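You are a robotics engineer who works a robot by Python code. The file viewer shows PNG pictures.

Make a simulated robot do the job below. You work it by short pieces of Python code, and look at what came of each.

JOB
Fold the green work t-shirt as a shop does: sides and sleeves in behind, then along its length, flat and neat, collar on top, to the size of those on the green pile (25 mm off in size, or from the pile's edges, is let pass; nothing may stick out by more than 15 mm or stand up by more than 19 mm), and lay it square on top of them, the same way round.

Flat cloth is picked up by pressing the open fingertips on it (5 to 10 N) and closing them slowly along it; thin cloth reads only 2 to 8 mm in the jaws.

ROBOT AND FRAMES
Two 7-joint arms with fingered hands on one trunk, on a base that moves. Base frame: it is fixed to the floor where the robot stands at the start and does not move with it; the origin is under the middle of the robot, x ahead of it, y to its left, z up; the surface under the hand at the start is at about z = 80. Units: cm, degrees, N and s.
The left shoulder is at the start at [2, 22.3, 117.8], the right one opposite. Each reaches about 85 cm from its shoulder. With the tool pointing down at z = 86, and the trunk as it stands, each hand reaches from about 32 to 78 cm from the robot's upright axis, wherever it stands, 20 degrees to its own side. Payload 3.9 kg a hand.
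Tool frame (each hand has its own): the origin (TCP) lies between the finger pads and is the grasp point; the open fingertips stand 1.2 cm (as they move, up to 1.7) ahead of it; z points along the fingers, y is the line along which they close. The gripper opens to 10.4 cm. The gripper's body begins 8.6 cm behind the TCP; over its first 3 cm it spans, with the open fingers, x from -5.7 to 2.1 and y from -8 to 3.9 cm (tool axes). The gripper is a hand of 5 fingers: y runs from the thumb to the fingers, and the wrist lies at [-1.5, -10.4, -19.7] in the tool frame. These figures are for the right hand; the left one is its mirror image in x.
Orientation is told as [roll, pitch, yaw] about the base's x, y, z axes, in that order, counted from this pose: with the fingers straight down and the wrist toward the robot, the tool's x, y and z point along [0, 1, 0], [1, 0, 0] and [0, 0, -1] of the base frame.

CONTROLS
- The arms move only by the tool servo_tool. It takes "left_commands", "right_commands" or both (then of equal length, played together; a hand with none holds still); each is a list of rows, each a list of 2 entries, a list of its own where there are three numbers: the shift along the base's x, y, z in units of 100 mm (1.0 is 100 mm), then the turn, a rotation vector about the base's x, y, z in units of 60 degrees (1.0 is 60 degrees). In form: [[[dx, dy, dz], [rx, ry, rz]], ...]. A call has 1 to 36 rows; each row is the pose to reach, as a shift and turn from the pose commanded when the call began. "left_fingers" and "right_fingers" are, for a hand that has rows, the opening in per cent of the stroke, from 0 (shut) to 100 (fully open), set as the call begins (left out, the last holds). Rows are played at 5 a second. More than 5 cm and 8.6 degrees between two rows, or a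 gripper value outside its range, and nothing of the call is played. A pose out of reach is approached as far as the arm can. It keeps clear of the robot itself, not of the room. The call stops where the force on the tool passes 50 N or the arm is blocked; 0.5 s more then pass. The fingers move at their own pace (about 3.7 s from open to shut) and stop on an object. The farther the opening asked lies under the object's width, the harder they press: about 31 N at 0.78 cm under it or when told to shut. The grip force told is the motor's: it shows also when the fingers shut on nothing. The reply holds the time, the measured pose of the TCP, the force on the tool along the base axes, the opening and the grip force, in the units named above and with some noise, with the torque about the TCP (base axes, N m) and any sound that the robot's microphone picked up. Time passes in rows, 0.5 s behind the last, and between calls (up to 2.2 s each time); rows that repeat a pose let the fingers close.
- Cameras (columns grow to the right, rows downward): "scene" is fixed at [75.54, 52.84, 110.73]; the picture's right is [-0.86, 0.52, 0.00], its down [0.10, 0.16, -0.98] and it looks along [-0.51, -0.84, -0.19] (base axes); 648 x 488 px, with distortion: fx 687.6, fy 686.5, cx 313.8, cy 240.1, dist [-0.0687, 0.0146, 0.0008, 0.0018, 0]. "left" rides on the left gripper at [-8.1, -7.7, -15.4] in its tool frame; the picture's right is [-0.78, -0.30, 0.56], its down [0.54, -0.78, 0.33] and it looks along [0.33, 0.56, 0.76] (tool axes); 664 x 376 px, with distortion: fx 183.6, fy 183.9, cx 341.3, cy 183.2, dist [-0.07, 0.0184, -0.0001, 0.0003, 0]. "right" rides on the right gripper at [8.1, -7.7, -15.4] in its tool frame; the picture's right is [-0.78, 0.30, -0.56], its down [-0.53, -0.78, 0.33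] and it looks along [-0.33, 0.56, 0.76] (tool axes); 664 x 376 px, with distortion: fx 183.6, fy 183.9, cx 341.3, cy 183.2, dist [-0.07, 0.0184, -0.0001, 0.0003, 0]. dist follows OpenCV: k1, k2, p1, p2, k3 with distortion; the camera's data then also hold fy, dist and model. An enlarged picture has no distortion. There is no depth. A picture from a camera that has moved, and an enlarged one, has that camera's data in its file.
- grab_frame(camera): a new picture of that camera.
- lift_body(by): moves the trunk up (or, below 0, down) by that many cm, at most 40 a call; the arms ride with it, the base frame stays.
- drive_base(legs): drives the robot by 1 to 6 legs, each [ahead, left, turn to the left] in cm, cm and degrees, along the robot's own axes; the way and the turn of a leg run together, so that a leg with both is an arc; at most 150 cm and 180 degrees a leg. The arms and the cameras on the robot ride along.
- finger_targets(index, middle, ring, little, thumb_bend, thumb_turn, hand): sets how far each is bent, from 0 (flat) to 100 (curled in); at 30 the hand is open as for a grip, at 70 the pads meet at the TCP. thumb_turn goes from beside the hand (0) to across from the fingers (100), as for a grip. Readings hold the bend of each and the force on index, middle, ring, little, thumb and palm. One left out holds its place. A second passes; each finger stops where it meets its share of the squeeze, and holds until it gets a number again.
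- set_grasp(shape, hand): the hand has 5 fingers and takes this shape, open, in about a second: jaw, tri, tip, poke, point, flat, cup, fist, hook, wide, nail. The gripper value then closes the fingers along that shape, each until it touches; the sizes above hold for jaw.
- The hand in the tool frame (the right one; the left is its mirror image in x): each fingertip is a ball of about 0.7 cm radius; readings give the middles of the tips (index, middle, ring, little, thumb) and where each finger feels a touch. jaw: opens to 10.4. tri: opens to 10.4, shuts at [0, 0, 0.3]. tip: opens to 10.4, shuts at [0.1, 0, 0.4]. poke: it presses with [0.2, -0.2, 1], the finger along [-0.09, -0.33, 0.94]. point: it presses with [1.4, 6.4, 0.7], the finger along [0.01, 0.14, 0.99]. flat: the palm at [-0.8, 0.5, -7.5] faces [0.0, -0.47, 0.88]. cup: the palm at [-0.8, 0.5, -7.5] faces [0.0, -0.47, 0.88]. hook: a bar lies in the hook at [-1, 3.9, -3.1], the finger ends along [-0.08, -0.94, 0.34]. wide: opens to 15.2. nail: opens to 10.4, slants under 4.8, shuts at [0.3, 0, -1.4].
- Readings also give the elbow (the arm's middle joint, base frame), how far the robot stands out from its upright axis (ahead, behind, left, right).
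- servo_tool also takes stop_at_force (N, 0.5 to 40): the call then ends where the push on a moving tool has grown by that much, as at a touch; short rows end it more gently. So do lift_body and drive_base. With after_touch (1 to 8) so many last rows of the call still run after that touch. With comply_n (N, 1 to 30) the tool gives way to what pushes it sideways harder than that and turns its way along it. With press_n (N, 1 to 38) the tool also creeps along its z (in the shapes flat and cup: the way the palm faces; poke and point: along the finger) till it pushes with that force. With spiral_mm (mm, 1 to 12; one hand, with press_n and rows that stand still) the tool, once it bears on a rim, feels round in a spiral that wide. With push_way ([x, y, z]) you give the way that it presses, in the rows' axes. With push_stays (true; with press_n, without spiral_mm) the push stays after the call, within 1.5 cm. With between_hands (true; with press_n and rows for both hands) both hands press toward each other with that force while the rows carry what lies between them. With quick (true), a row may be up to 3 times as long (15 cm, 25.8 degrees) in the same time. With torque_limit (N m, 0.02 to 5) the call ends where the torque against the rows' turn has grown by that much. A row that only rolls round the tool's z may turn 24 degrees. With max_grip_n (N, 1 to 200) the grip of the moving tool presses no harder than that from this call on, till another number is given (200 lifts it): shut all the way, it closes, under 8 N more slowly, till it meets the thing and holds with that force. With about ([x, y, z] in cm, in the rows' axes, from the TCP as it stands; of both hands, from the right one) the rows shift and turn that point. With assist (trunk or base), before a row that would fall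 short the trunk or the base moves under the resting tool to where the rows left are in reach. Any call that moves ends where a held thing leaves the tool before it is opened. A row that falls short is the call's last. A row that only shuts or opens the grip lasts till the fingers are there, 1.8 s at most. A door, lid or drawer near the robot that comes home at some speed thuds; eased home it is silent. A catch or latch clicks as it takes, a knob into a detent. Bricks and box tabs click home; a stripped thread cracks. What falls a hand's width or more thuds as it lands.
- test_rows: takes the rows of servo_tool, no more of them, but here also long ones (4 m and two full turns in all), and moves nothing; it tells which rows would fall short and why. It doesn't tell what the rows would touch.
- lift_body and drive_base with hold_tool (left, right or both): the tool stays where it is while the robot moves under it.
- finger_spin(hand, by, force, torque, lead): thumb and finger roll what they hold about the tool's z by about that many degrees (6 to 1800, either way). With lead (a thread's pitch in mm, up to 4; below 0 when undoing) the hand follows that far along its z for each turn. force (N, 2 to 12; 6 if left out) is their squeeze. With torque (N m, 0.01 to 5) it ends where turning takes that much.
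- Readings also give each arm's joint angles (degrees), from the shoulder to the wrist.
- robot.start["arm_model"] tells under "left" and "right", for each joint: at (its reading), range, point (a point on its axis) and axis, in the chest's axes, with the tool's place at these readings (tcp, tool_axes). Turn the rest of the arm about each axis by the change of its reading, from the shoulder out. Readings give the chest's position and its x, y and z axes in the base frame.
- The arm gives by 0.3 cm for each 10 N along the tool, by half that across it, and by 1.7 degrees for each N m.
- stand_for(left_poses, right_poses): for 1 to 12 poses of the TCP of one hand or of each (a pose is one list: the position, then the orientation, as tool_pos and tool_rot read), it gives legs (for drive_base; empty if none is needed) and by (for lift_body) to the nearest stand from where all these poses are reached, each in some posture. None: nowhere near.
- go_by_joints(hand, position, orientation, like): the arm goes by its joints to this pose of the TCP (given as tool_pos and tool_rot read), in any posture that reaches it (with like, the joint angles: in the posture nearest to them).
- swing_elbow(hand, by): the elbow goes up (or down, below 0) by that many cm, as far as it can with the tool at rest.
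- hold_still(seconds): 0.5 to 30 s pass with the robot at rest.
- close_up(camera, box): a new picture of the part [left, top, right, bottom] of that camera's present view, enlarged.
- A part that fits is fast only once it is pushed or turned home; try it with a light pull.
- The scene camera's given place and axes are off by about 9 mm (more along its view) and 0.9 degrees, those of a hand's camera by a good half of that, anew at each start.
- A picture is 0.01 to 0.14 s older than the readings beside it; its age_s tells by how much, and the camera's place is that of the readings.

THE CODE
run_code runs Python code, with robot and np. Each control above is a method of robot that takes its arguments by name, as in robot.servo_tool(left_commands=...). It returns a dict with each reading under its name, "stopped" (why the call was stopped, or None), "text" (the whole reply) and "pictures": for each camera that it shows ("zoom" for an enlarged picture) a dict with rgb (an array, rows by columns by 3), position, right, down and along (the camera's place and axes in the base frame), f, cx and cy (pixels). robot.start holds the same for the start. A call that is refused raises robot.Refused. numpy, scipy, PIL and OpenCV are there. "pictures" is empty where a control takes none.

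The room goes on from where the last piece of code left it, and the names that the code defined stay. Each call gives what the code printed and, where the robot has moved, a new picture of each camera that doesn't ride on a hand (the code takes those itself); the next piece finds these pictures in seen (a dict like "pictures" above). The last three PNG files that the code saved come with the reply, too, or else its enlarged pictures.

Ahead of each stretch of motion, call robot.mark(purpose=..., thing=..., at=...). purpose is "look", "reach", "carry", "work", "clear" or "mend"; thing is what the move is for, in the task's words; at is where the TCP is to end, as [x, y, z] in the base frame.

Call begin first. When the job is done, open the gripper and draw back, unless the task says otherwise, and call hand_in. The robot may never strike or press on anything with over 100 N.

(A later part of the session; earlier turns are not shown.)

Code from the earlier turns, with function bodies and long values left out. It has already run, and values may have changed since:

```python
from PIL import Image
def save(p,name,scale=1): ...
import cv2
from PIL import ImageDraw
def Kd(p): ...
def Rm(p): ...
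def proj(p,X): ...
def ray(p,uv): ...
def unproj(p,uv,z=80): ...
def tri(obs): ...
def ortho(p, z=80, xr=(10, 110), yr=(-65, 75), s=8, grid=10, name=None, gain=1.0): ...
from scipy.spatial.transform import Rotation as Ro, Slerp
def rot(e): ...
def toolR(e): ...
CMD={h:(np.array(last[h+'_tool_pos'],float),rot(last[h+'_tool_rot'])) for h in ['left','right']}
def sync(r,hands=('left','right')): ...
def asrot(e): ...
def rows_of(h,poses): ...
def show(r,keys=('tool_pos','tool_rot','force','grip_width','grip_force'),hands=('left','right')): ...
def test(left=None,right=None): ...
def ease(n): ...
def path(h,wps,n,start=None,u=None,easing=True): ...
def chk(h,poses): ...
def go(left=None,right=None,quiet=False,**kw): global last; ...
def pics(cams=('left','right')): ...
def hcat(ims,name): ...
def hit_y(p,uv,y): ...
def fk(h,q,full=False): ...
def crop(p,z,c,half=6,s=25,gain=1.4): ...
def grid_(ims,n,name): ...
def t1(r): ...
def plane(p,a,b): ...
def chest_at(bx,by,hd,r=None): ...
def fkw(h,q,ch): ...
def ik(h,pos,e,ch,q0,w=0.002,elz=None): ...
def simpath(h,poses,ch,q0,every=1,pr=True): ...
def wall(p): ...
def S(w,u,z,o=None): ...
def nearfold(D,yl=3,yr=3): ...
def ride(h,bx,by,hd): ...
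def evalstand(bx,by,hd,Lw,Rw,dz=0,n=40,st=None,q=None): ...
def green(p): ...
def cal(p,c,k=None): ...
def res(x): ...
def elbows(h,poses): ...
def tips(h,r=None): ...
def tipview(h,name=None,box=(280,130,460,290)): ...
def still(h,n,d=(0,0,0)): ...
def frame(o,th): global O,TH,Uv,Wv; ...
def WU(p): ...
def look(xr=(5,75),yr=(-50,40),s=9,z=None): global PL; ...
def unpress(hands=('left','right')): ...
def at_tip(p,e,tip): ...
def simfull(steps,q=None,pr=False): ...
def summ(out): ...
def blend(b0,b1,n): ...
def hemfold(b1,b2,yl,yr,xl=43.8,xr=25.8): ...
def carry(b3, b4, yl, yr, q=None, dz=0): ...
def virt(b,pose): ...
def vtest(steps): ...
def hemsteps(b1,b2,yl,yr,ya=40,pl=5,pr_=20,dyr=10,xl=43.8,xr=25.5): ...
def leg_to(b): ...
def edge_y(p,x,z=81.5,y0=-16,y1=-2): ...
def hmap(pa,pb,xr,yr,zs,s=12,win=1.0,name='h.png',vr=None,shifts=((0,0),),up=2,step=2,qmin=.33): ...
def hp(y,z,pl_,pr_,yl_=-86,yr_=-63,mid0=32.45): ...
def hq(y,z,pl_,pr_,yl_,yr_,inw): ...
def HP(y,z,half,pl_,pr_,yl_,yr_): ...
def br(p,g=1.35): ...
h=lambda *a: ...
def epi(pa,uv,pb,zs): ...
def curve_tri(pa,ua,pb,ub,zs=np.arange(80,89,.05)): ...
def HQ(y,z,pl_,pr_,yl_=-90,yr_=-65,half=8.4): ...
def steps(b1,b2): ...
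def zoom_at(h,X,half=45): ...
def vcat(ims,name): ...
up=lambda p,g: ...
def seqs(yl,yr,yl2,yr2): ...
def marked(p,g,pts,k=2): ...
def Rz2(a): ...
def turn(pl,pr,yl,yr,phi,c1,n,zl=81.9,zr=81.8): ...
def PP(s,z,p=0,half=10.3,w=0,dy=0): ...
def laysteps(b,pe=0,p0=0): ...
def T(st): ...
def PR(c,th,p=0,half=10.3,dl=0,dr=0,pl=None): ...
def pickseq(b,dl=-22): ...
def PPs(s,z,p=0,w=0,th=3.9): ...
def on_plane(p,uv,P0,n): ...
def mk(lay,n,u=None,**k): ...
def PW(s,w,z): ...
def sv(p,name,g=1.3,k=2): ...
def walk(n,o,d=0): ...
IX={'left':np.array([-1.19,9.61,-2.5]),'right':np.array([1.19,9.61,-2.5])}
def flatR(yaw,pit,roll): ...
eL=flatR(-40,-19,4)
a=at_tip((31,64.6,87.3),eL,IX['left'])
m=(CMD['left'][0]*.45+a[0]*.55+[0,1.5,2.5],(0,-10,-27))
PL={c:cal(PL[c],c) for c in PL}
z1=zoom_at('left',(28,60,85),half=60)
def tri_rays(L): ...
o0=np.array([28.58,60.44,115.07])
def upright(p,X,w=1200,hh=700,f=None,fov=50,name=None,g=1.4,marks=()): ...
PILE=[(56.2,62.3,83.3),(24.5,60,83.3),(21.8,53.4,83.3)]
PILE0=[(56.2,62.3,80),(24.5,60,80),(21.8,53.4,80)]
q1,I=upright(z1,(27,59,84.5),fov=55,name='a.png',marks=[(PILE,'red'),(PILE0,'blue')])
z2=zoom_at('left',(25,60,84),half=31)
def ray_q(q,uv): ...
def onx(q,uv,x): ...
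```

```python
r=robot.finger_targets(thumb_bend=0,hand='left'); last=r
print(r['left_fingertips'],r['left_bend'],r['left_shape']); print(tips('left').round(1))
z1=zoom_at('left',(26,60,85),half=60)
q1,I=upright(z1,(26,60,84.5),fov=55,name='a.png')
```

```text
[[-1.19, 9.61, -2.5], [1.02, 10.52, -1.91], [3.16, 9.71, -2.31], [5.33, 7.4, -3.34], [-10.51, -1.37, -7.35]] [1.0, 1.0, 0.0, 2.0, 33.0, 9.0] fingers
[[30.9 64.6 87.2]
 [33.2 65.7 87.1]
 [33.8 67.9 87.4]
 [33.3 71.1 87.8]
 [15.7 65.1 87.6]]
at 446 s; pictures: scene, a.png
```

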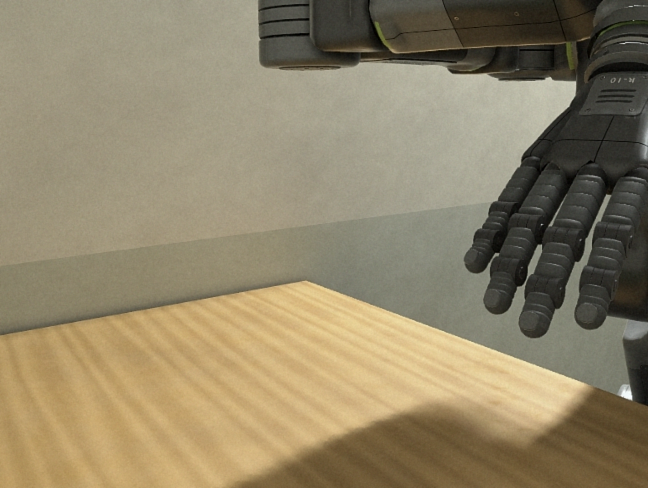

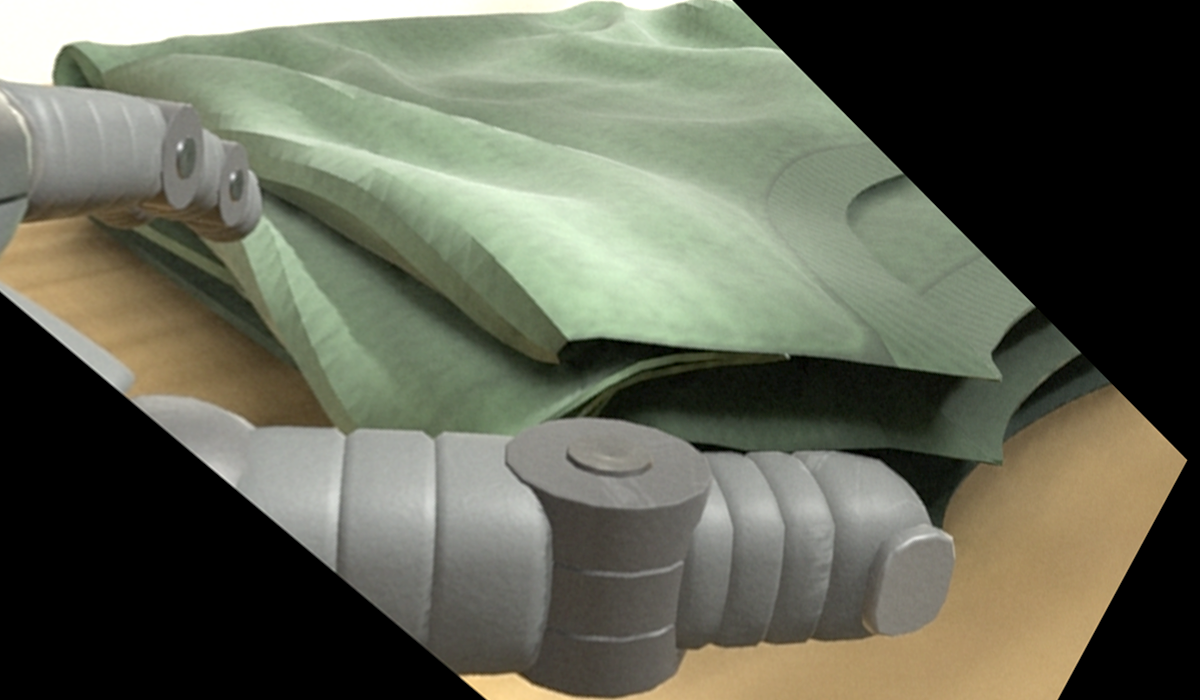

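```python
W=[at_tip(p,eL,IX['left']) for p in [(29.2,63.9,85.0),(28.8,62.6,84.3),(28.8,61,84.35),(28.9,59.6,84.45)]]
robot.mark(purpose='mend',thing='green work t-shirt',at=W[-1][0].round(1).tolist())
r=go(left=path('left',W,12),stop_at_force=6)
print(tips('left').round(1),r['left_finger forces'])
def lv(X=(27,59,84.5),half=60,fov=55,name='a.png',h='left',g=1.4):
    z=zoom_at(h,X,half=half);q,I=upright(z,X,fov=fov,name=name,g=g);return z,q
z1,q1=lv()
zr=zoom_at('right',(36,58,85),half=70); ortho(zr,z=86,xr=(20,60),yr=(45,70),s=20,grid=5,gain=1.3,name='b.png')
```

```text
t 449.1 stopped None
  left {'tool_pos': [23.45, 66.18, 78.95], 'tool_rot': [4.1, -19.2, -41.1], 'force': [-1.5, 1.7, 0.2], 'grip_width': 16.8, 'grip_force': 0.1}
  right {'tool_pos': [40.4, 28.7, 99.85], 'tool_rot': [-0.4, -0.1, 20.4], 'force': [0.5, -0.5, 0.2], 'grip_width': 9.6, 'grip_force': 0.1}
[[28.8 59.9 84.2]
 [31.  60.7 84.3]
 [31.7 62.9 84.5]
 [31.3 66.4 85.1]
 [10.8 62.3 85.2]] [0.0, 0.1, 0.0, 0.0, 0.1, 0.1]
at 452 s; pictures: scene, a.png, b.png
```

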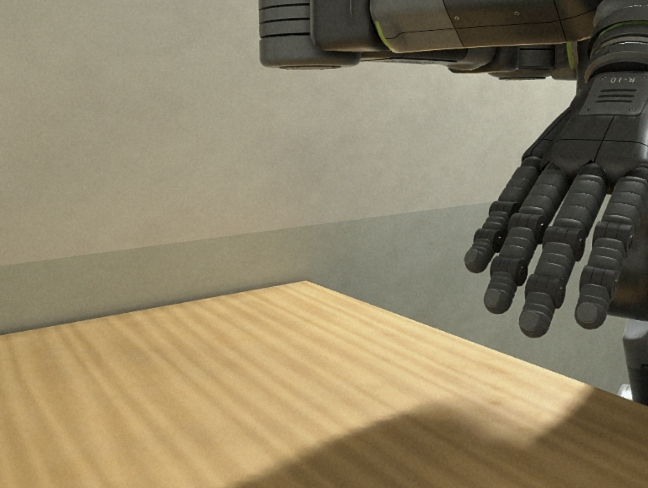

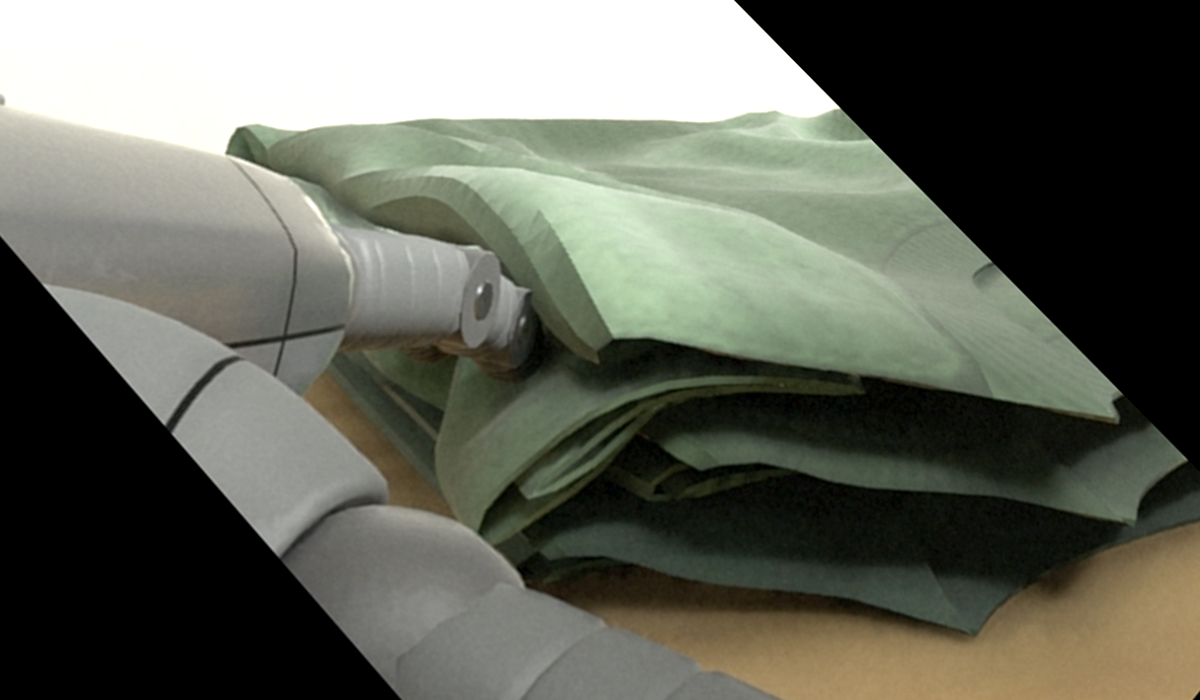

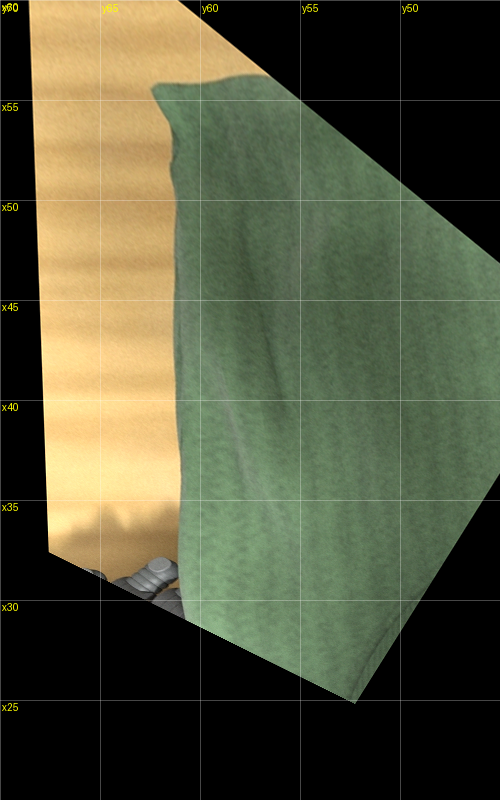

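```python
print(q1['position'])
for nm,uv,xs in [('flap corner',(862,388),(23,23.3,24)),('lower corner',(480,540),(25,25.4,26)),('inner',(527,497),(25,25.4)),('upper corner',(608,348),(24.3,24.56)),('collar',(1117,420),(21,)),('pile tip',(1133,523),(21.8,22.3)),('pile corner',(655,497),(25,26))]:
    print(nm,[onx(q1,uv,x).tolist() for x in xs])
```

```text
[ 8.28647364 67.41573781 90.06607357]
flap corner [[23.0, 56.1, 84.5], [23.3, 55.9, 84.4], [24.0, 55.3, 84.1]]
lower corner [[25.0, 62.1, 82.1], [25.4, 61.9, 81.9], [26.0, 61.7, 81.6]]
inner [[25.0, 61.2, 82.7], [25.4, 61.1, 82.5]]
upper corner [[24.3, 60.1, 85.3], [24.6, 60.0, 85.2]]
collar [[21.0, 52.5, 84.1]]
pile tip [[21.8, 50.9, 81.7], [22.3, 50.3, 81.4]]
pile corner [[25.0, 58.8, 82.3], [26.0, 58.3, 81.9]]
at 452 s; pictures: none, as the robot has not moved
```

```python
PRold=PL['right']
PN=pics(); PN={c:cal(PN[c],c) for c in PN}
hcat([ortho(PRold,z=85,xr=(14,64),yr=(26,70),s=16,grid=5,gain=1.3),ortho(PN['right'],z=85,xr=(14,64),yr=(26,70),s=16,grid=5,gain=1.3)],'o.png')
z1,q1=lv()
for nm,uv,xs in [('collar',(1117,420),(21,)),('pile tip',(1133,523),(21.8,22.3))]:
    print(nm,[onx(q1,uv,x).tolist() for x in xs])
```

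```text
collar [[21.0, 52.5, 84.1]]
pile tip [[21.8, 50.9, 81.7], [22.3, 50.3, 81.4]]
at 457 s; pictures: o.png, a.png
```

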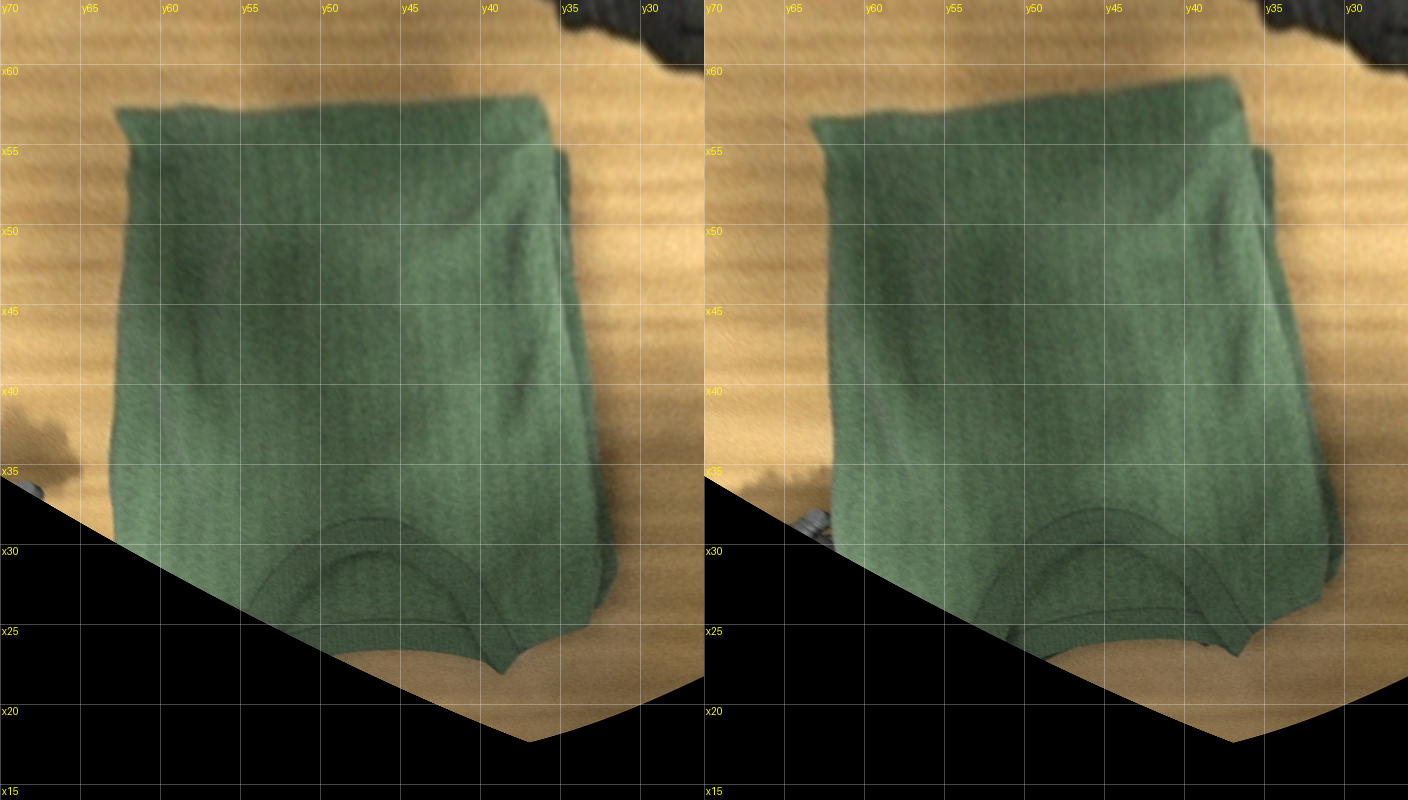

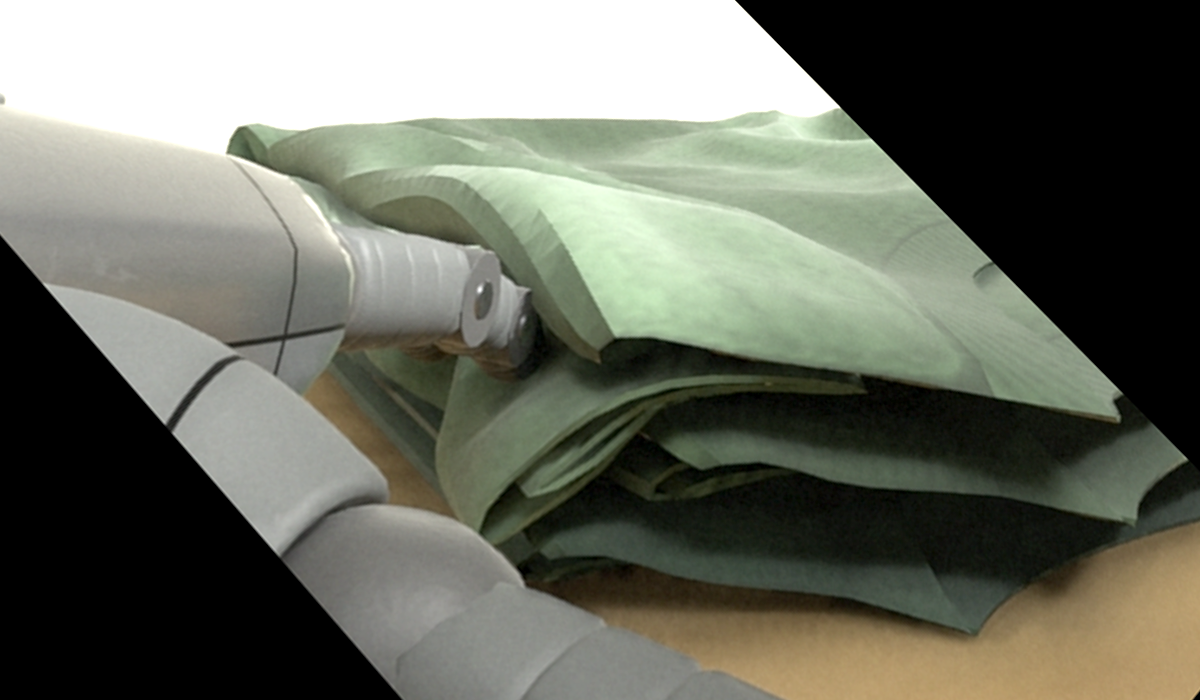

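```python
def mkq(o,X,fov=55,w=1200,hh=700):
    o=np.array(o,float);a=np.array(X,float)-o;a/=np.linalg.norm(a);rt=np.cross(a,[0,0,1]);rt/=np.linalg.norm(rt);dn=np.cross(a,rt)
    return dict(position=o,right=rt,down=dn,along=a,f=w/2/np.tan(np.radians(fov/2)),cx=w/2,cy=hh/2)
q0=mkq((10.406,72.347,92.966),(27,59,84.5))
def onz(q,uv,z):
    v=ray_q(q,uv);return (q['position']+v*(z-q['position'][2])/v[2]).round(1)
for nm,u0,u1 in [('low tip',(935,563),(975,632)),('top tip',(993,490),(1133,523)),('my tip',(990,404),(1117,420)),('top corner',(570,497),(655,497)),('low corner',(535,562),(535,580))]:
    print(nm,tri_rays([(q0['position'],ray_q(q0,u0)),(q1['position'],ray_q(q1,u1))]))
    for z in (80.5,81,81.5,82,82.5,84):print('   ',z,onz(q0,u0,z),onz(q1,u1,z))
```

```text
low tip (array([22.02, 54.13, 80.12]), [0.02, 0.02])
    80.5 [21.7 54.7 80.5] [21.5 54.6 80.5]
    81 [21.2 55.4 81. ] [20.8 55.3 81. ]
    81.5 [20.8 56.1 81.5] [20.1 55.9 81.5]
    82 [20.3 56.8 82. ] [19.4 56.6 82. ]
    82.5 [19.9 57.5 82.5] [18.8 57.3 82.5]
    84 [18.5 59.7 84. ] [16.7 59.3 84. ]
top tip (array([22.92, 50.09, 80.59]), [0.64, 0.64])
    80.5 [22.7 51.2 80.5] [23.7 48.6 80.5]
    81 [22.2 52.  81. ] [22.9 49.5 81. ]
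    81.5 [21.7 52.9 81.5] [22.1 50.5 81.5]
    82 [21.2 53.7 82. ] [21.3 51.5 82. ]
    82.5 [20.7 54.6 82.5] [20.5 52.5 82.5]
    84 [19.2 57.1 84. ] [18.1 55.5 84. ]
my tip (array([23.07, 50.58, 82.77]), [0.54, 0.54])
    80.5 [25.5 47.1 80.5] [28.6 43.6 80.5]
    81 [24.9 48.1 81. ] [27.6 44.8 81. ]
    81.5 [24.2 49.2 81.5] [26.5 46.1 81.5]
    82 [23.6 50.2 82. ] [25.4 47.3 82. ]
    82.5 [23.  51.2 82.5] [24.4 48.6 82.5]
    84 [21.2 54.2 84. ] [21.2 52.3 84. ]
top corner (array([31.39, 56.02, 78.88]), [0.65, 0.65])
    80.5 [28.4 58.7 80.5] [28.9 56.8 80.5]
    81 [27.7 59.3 81. ] [27.8 57.4 81. ]
    81.5 [26.9 59.8 81.5] [26.8 57.9 81.5]
    82 [26.2 60.4 82. ] [25.7 58.5 82. ]
    82.5 [25.5 60.9 82.5] [24.6 59.  82.5]
    84 [23.3 62.6 84. ] [21.4 60.7 84. ]
low corner (array([27.95, 60.01, 79.58]), [0.04, 0.04])
    80.5 [26.7 60.9 80.5] [26.3 60.6 80.5]
    81 [26.1 61.4 81. ] [25.4 61.  81. ]
    81.5 [25.4 61.8 81.5] [24.4 61.3 81.5]
    82 [24.7 62.3 82. ] [23.5 61.7 82. ]
    82.5 [24.1 62.7 82.5] [22.5 62.  82.5]
    84 [22.1 64.1 84. ] [19.7 63.1 84. ]
at 457 s; pictures: none, as the robot has not moved
```

```python
print(last['right_fingertips'])
for yaw in (40,45,50,55):
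    eR=flatR(yaw,-19,-4)
    a=at_tip((30,28.3,87.3),eR,IX['right']);b=at_tip((30,30,84.2),eR,IX['right']);c=at_tip((30,38,85.4),eR,IX['right'])
    m=(CMD['right'][0]*.45+a[0]*.55+[0,-1.5,2.5],(0,-10,(20+yaw)/2))
    P=path('right',[m,a],13)+path('right',[b],4,start=a)+path('right',[c],6,start=b)
    print(yaw,test(right=P)['text'][:300].split('right fingertips')[0]); elbows('right',P)
```

```text
[[1.23, 9.62, -2.48], [-1.09, 10.59, -1.89], [-3.26, 9.73, -2.39], [-5.51, 7.62, -3.57], [4.12, 5.55, -4.8]]
40 every row is in reach

right err 0.00 min wall 47.6 min elbow z 105.0 end elbow [ 35.3   3.4 105.3] q [  67.    1. -122.  112.    1.  -95.  110.]
45 every row is in reach

right err 0.00 min wall 46.6 min elbow z 105.2 end elbow [ 36.2   1.2 105.4] q [  67.    5. -121.  114.   -2.  -90.  106.]
50 every row is in reach

right err 0.00 min wall 45.3 min elbow z 105.3 end elbow [ 37.   -1.2 105.4] q [  67.    9. -121.  116.   -5.  -84.  102.]
55 every row is in reach

right err 0.00 min wall 42.8 min elbow z 105.5 end elbow [ 37.6  -3.6 105.5] q [  66.   14. -120.  117.   -8.  -77.   97.]
at 462 s; pictures: scene
```

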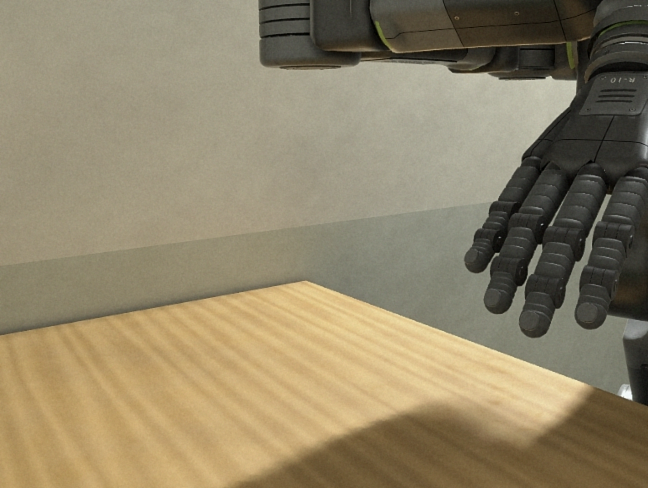

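```python
eR=flatR(46,-19,-4)
a=at_tip((30.6,28.6,87.0),eR,IX['right'])
m=(CMD['right'][0]*.45+a[0]*.55+[0,-1.5,2.5],(0,-10,33))
robot.mark(purpose='mend',thing='green work t-shirt',at=a[0].round(1).tolist())
r=robot.finger_targets(thumb_bend=0,hand='right'); last=r
r=go(right=path('right',[m,a],13))
print(tips('right').round(1),tips('left').round(1))
zr1,qr1=lv((27,34,84.5),h='right',name='a.png',g=1.8); print(qr1['position'])
PN=pics(); PN={c:cal(PN[c],c) for c in PN}; sv(PN['right'],'b.png')
```

```text
t 468.5 stopped None
  left {'tool_pos': [23.47, 66.14, 79.04], 'tool_rot': [4.1, -19.1, -41.2], 'force': [-0.7, 1.1, 0.1], 'grip_width': 16.8, 'grip_force': 0.0}
  right {'tool_pos': [25.91, 21.49, 81.4], 'tool_rot': [-4.6, -18.8, 47.8], 'force': [0.3, -0.7, 0.3], 'grip_width': 16.8, 'grip_force': 0.1}
[[30.5 28.6 86.7]
 [32.9 27.8 86.7]
 [33.9 25.5 87. ]
 [33.6 22.3 87.8]
 [12.8 24.  87.6]] [[28.9 59.8 84.3]
 [31.  60.7 84.4]
 [31.7 62.9 84.6]
 [31.3 66.3 85.2]
 [10.8 62.3 85.3]]
[10.94646104 18.88389867 93.07346047]
at 468 s; pictures: scene, a.png, b.png
```

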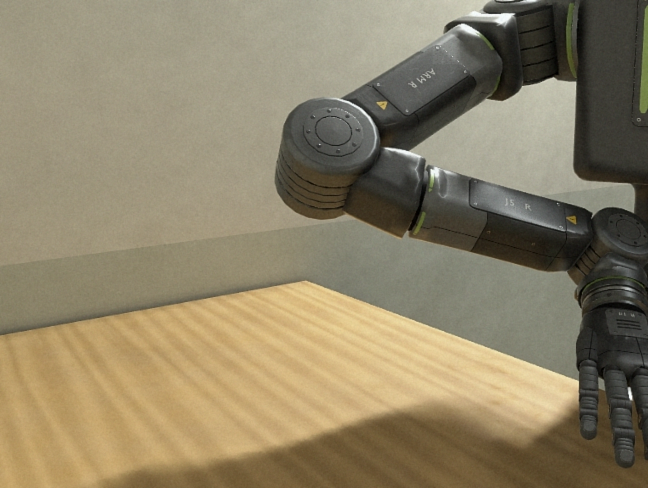

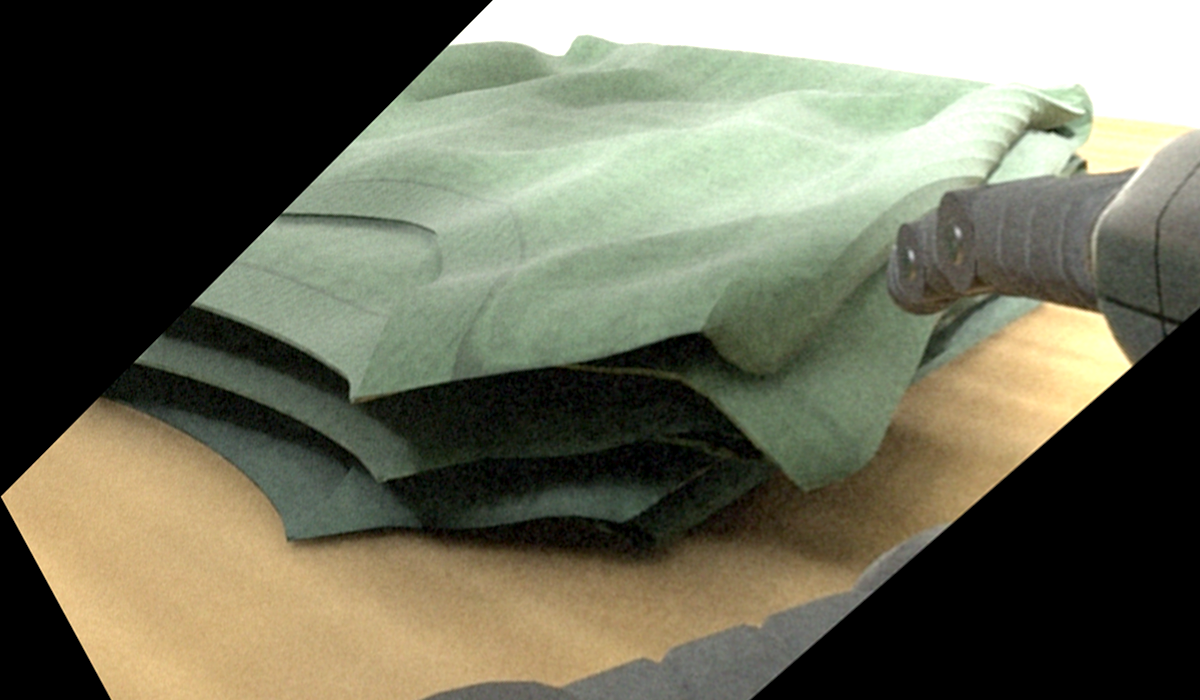

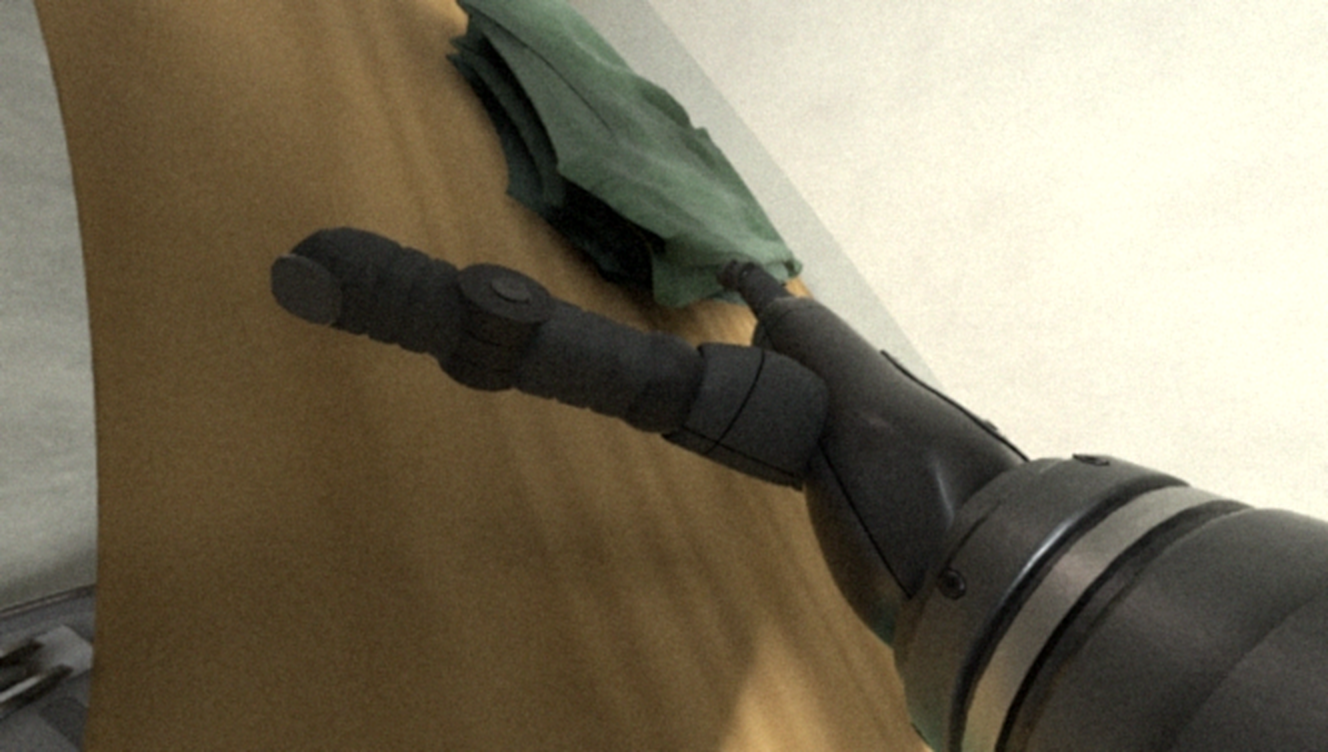

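```python
o1=np.array([30.42,33.68,115.4])
for nm,X0,uv in [('my tip',(23.1,36.7,85),(352,402)),('upper corner',(26.6,31.5,85),(705,332)),('lower corner',(27.6,31.0,85),(808,490)),('lower c2',(30,30.1,85),(865,468)),('upper nose',(28,31.2,85),(765,375))]:
    print(nm,tri_rays([(o1,np.array(X0)-o1),(qr1['position'],ray_q(qr1,uv))]))
for nm,uv in [('top tip',(382,482)),('low tip',(288,541)),('low corner',(655,552)),('top corner',(745,460))]:
    print(nm,[onz(qr1,uv,z).tolist() for z in (80.1,80.5,81,81.5,82)])
zz=zoom_at('right',(26,34,83),half=31); qq,I=upright(zz,(26,34,83),fov=32,name='a.png',g=3)
```

```text
my tip (array([22.82, 36.82, 83.83]), [0.0, 0.0])
upper corner (array([26.8 , 31.39, 85.62]), [0.19, 0.19])
lower corner (array([27.75, 30.16, 82.44]), [0.73, 0.73])
lower c2 (array([30.05, 29.62, 82.2 ]), [0.18, 0.18])
upper nose (array([28.1 , 30.96, 84.49]), [0.24, 0.24])
top tip [[25.3, 39.6, 80.1], [24.8, 38.9, 80.5], [24.3, 38.1, 81.0], [23.7, 37.3, 81.5], [23.2, 36.5, 82.0]]
low tip [[22.2, 38.8, 80.1], [21.9, 38.2, 80.5], [21.4, 37.5, 81.0], [21.0, 36.7, 81.5], [20.6, 35.9, 82.0]]
low corner [[27.4, 32.7, 80.1], [26.9, 32.3, 80.5], [26.2, 31.8, 81.0], [25.6, 31.2, 81.5], [25.0, 30.7, 82.0]]
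top corner [[32.2, 33.9, 80.1], [31.6, 33.5, 80.5], [30.7, 32.9, 81.0], [29.9, 32.3, 81.5], [29.1, 31.7, 82.0]]
at 468 s; pictures: a.png
```

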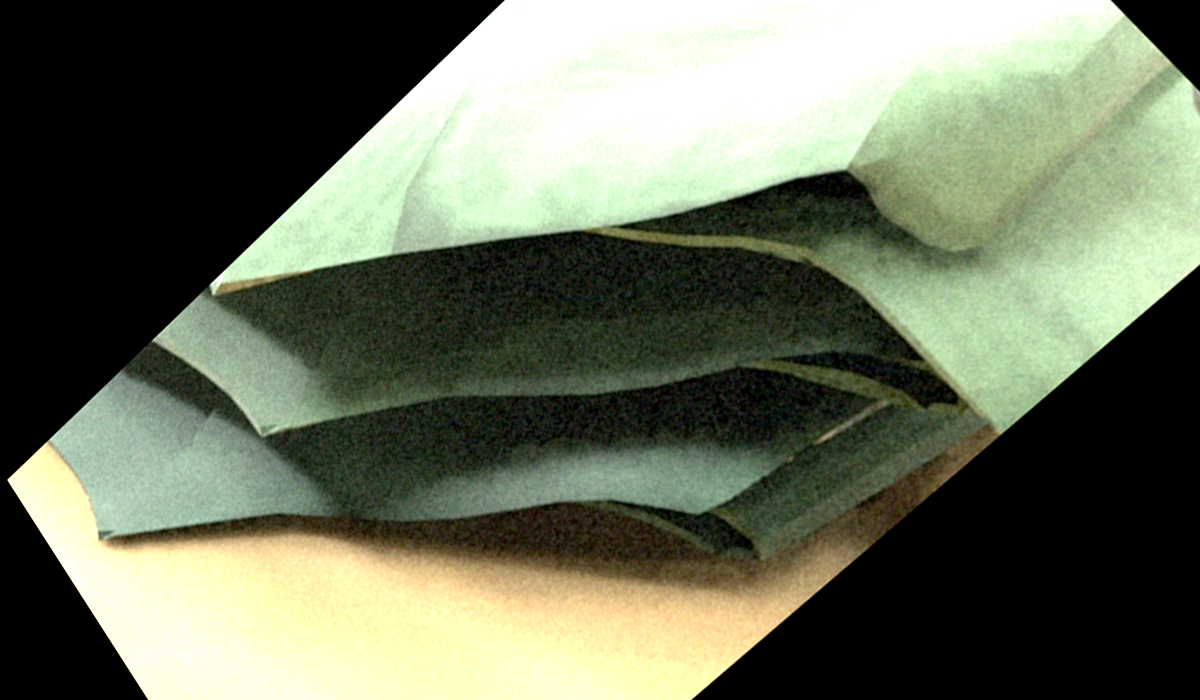

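```python
WR=[at_tip(p,eR,IX['right']) for p in [(30.6,28.7,85.0),(30.6,29.4,84.05),(30.6,30.6,84.05),(30.5,32.0,84.05)]]
PRr=path('right',WR,16,u=[0,.2,.38,.62,1])
WL=[at_tip(p,eL,IX['left']) for p in [(28.9,59.6,85.7)]]
PLl=path('left',WL,6); PLl+= [PLl[-1]]*10
robot.mark(purpose='mend',thing='green pile',at=WR[-1][0].round(1).tolist())
r=go(left=PLl,right=PRr,stop_at_force=8)
print(tips('right').round(1),r['right_finger forces'],tips('left').round(1),r['left_finger forces'])
zr1,qr1=lv((27,35,84.5),h='right',name='a.png',g=1.8); z1,q1=lv(name='b.png')
```

```text
t 472.7 stopped None
  left {'tool_pos': [23.47, 66.16, 80.24], 'tool_rot': [4.2, -19.0, -41.2], 'force': [0.0, -0.1, -0.3], 'grip_width': 16.86, 'grip_force': 0.1}
  right {'tool_pos': [25.85, 24.87, 78.52], 'tool_rot': [-4.5, -19.1, 47.6], 'force': [0.0, -2.9, 1.1], 'grip_width': 16.86, 'grip_force': 0.0}
[[30.6 31.8 84. ]
 [32.9 31.2 83.8]
 [33.9 28.9 84.2]
 [33.6 25.7 84.9]
 [12.7 27.4 84.7]] [0.1, 0.0, 0.1, 0.0, 0.0, 0.1] [[28.8 59.6 85.5]
 [31.2 60.7 85.6]
 [31.7 62.9 85.8]
 [31.3 66.3 86.4]
 [10.8 62.3 86.5]] [0.0, 0.1, 0.1, 0.1, 0.1, 0.0]
at 473 s; pictures: scene, a.png, b.png
```

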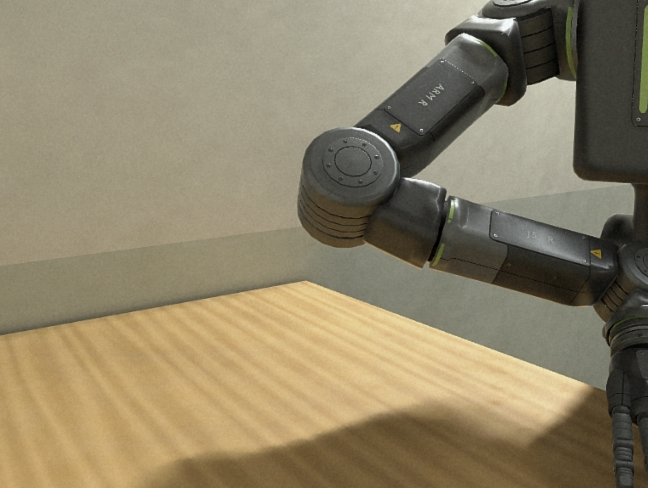

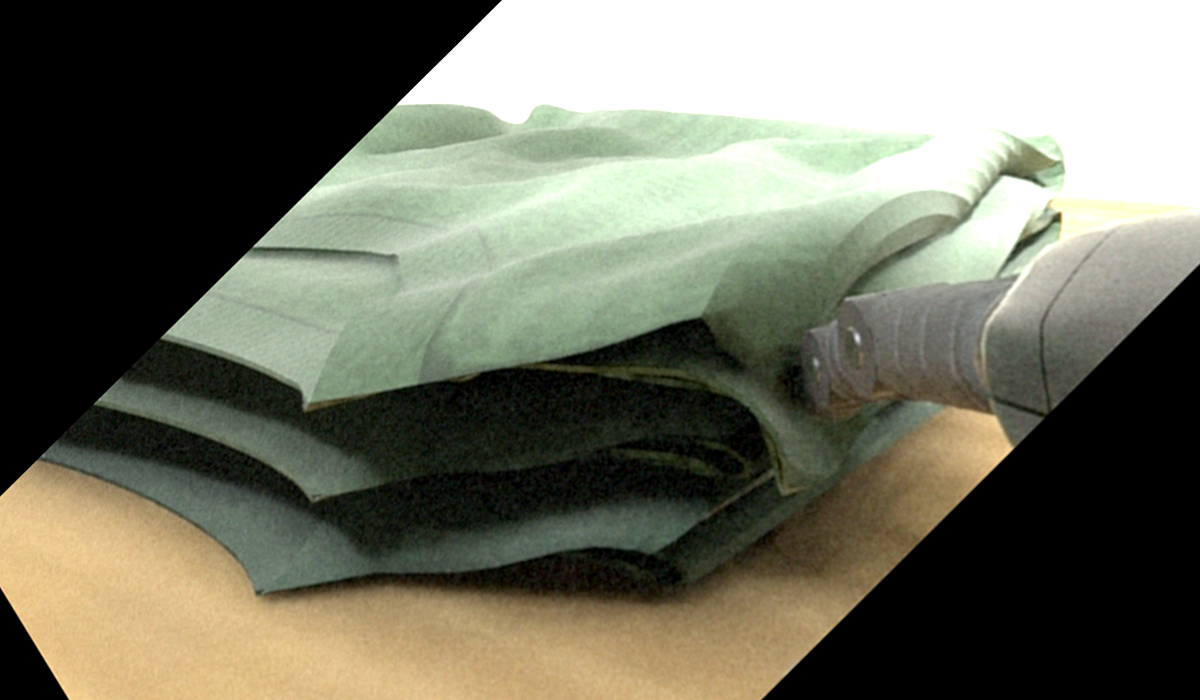

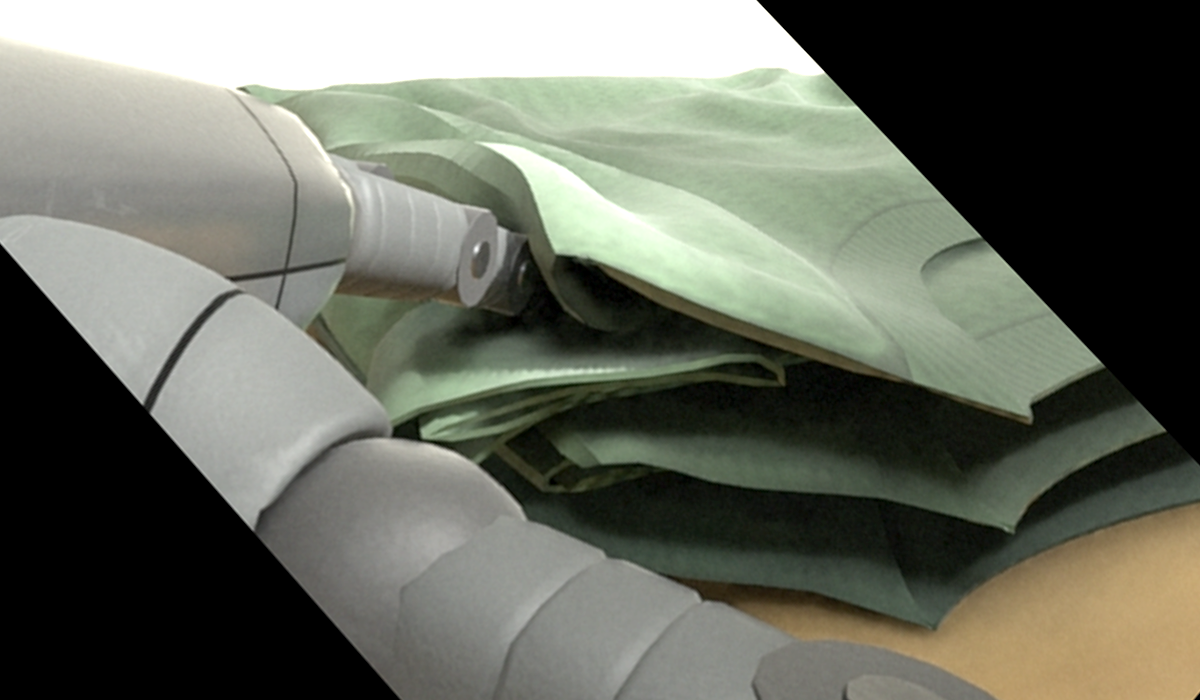

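```python
for nm,uv,zs in [('L top tip',(1013,532),(81.5,82)),('L low tip',(935,629),(80.1,)),('L my tip',(1030,422),(84,)),('L top corner',(550,490),(82,)),('L flap corner',(783,378),(84.5,85))]:
    print(nm,[onz(q1,uv,z).tolist() for z in zs])
for nm,uv,zs in [('R top tip',(315,501),(81.5,82)),('R low tip',(258,594),(80.1,)),('R my tip',(305,408),(83.8,)),('R top corner',(745,475),(82,))]:
    print(nm,[onz(qr1,uv,z).tolist() for z in zs])
```

```text
L top tip [[22.5, 52.7, 81.5], [21.8, 53.5, 82.0]]
L low tip [[22.2, 54.6, 80.1]]
L my tip [[21.9, 53.3, 84.0]]
L top corner [[26.6, 60.2, 82.0]]
L flap corner [[24.3, 56.7, 84.5], [23.1, 57.5, 85.0]]
R top tip [[23.6, 39.3, 81.5], [22.9, 38.3, 82.0]]
R low tip [[22.2, 39.3, 80.1]]
R my tip [[22.8, 38.3, 83.8]]
R top corner [[28.8, 32.9, 82.0]]
at 473 s; pictures: none, as the robot has not moved
```

```python
WR=[at_tip(p,eR,IX['right']) for p in [(30.5,32.0,84.8),(30.5,32.6,85.5),(30.5,33.5,85.8),(30.5,34.5,85.75)]]
PRr=path('right',WR,10)
WL=[at_tip(p,eL,IX['left']) for p in [(28.9,58.7,85.7)]]
PLl=path('left',WL,10)
robot.mark(purpose='mend',thing='green work t-shirt',at=WR[-1][0].round(1).tolist())
r=go(left=PLl,right=PRr,stop_at_force=8)
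print(tips('right')[:3].round(1),r['right_finger forces'],tips('left')[:3].round(1),r['left_finger forces'])
zr1,qr1=lv((27,35,84.5),h='right',name='a.png',g=1.8); z1,q1=lv(name='b.png')
```

```text
t 475.0 stopped None
  left {'tool_pos': [23.55, 65.19, 80.15], 'tool_rot': [4.2, -19.0, -41.2], 'force': [-0.2, 0.1, -0.1], 'grip_width': 16.86, 'grip_force': 0.1}
  right {'tool_pos': [25.91, 27.4, 80.18], 'tool_rot': [-4.6, -19.0, 47.6], 'force': [0.3, -1.1, 0.4], 'grip_width': 16.8, 'grip_force': 0.0}
[[30.7 34.4 85.6]
 [32.9 33.7 85.5]
 [33.9 31.4 85.9]] [0.0, 0.0, 0.0, 0.0, 0.0, 0.0] [[29.  58.8 85.5]
 [31.3 59.8 85.5]
 [31.8 61.9 85.7]] [0.0, 0.0, 0.0, 0.1, 0.1, 0.0]
at 475 s; pictures: scene, a.png, b.png
```

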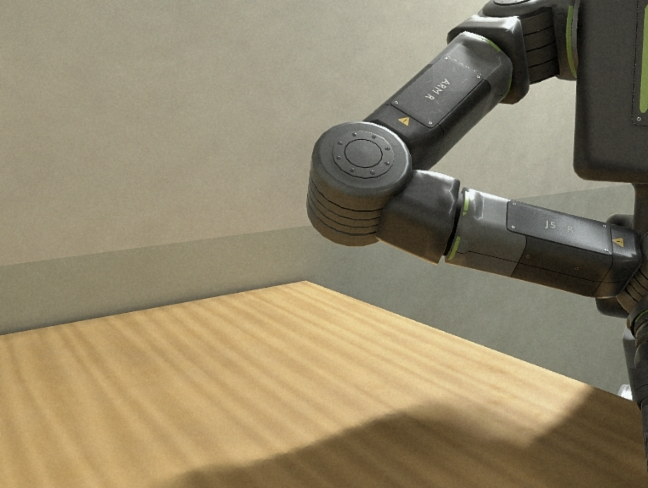

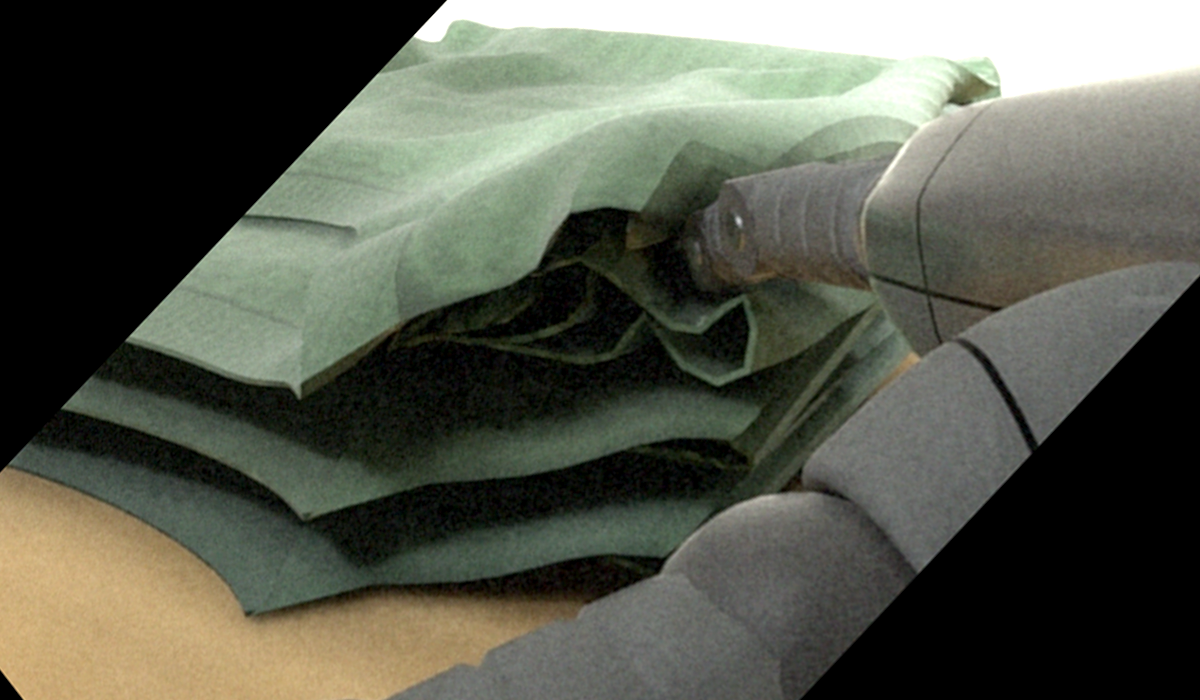

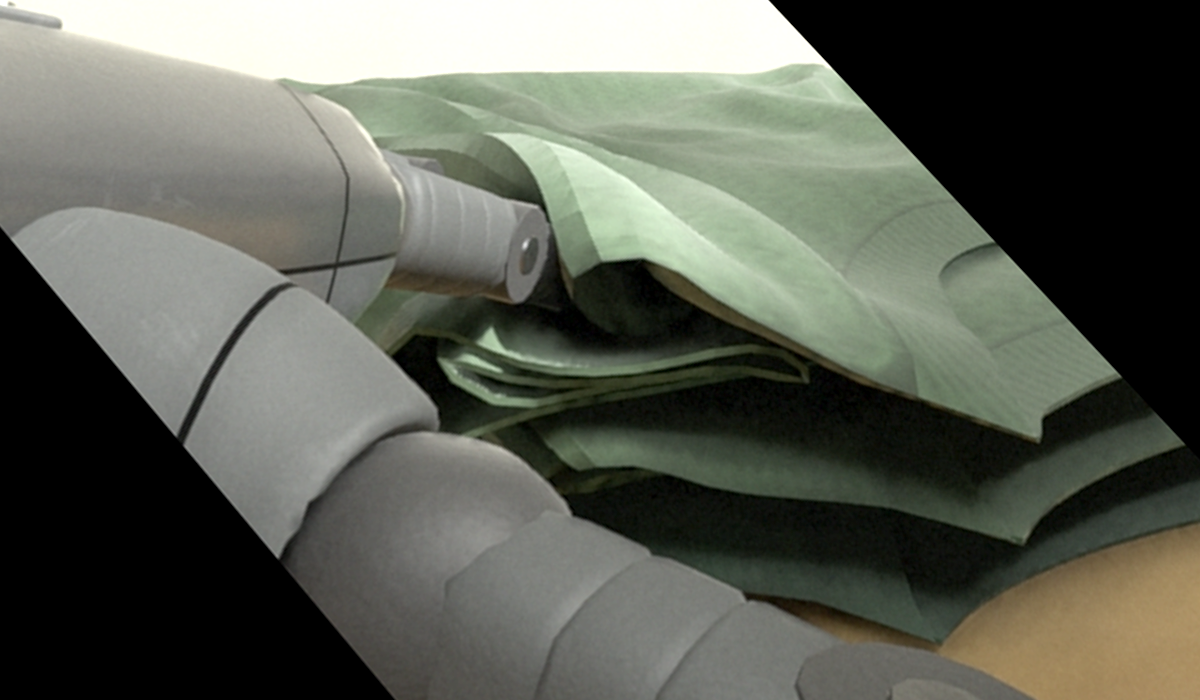

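```python
def both(XL=(25,59.5,85),XR=(27,34.5,85),half=36,fov=36,gl=1.9,gr=2.8):
    global ql,qr
    zl=zoom_at('left',XL,half=half); ql,I=upright(zl,XL,fov=fov,name='a.png',g=gl)
    zr=zoom_at('right',XR,half=half); qr,I=upright(zr,XR,fov=fov,name='b.png',g=gr)
for uv in [(752,340),(715,385),(590,260),(650,320),(630,245),(640,210),(745,455)]:
    print(uv,[onx(qr1,uv,x).tolist() for x in (26,27,28)])
both()
```

```text
(752, 340) [[26.0, 31.6, 85.7], [27.0, 32.1, 85.3], [28.0, 32.5, 84.9]]
(715, 385) [[26.0, 32.2, 84.8], [27.0, 32.7, 84.3], [28.0, 33.2, 83.9]]
(590, 260) [[26.0, 34.6, 86.5], [27.0, 35.2, 86.1], [28.0, 35.9, 85.8]]
(650, 320) [[26.0, 33.4, 85.7], [27.0, 34.0, 85.3], [28.0, 34.6, 84.8]]
(630, 245) [[26.0, 33.8, 86.8], [27.0, 34.4, 86.5], [28.0, 35.0, 86.2]]
(640, 210) [[26.0, 33.6, 87.4], [27.0, 34.2, 87.1], [28.0, 34.8, 86.9]]
(745, 455) [[26.0, 31.6, 83.7], [27.0, 32.1, 83.2], [28.0, 32.6, 82.7]]
at 475 s; pictures: a.png, b.png
```

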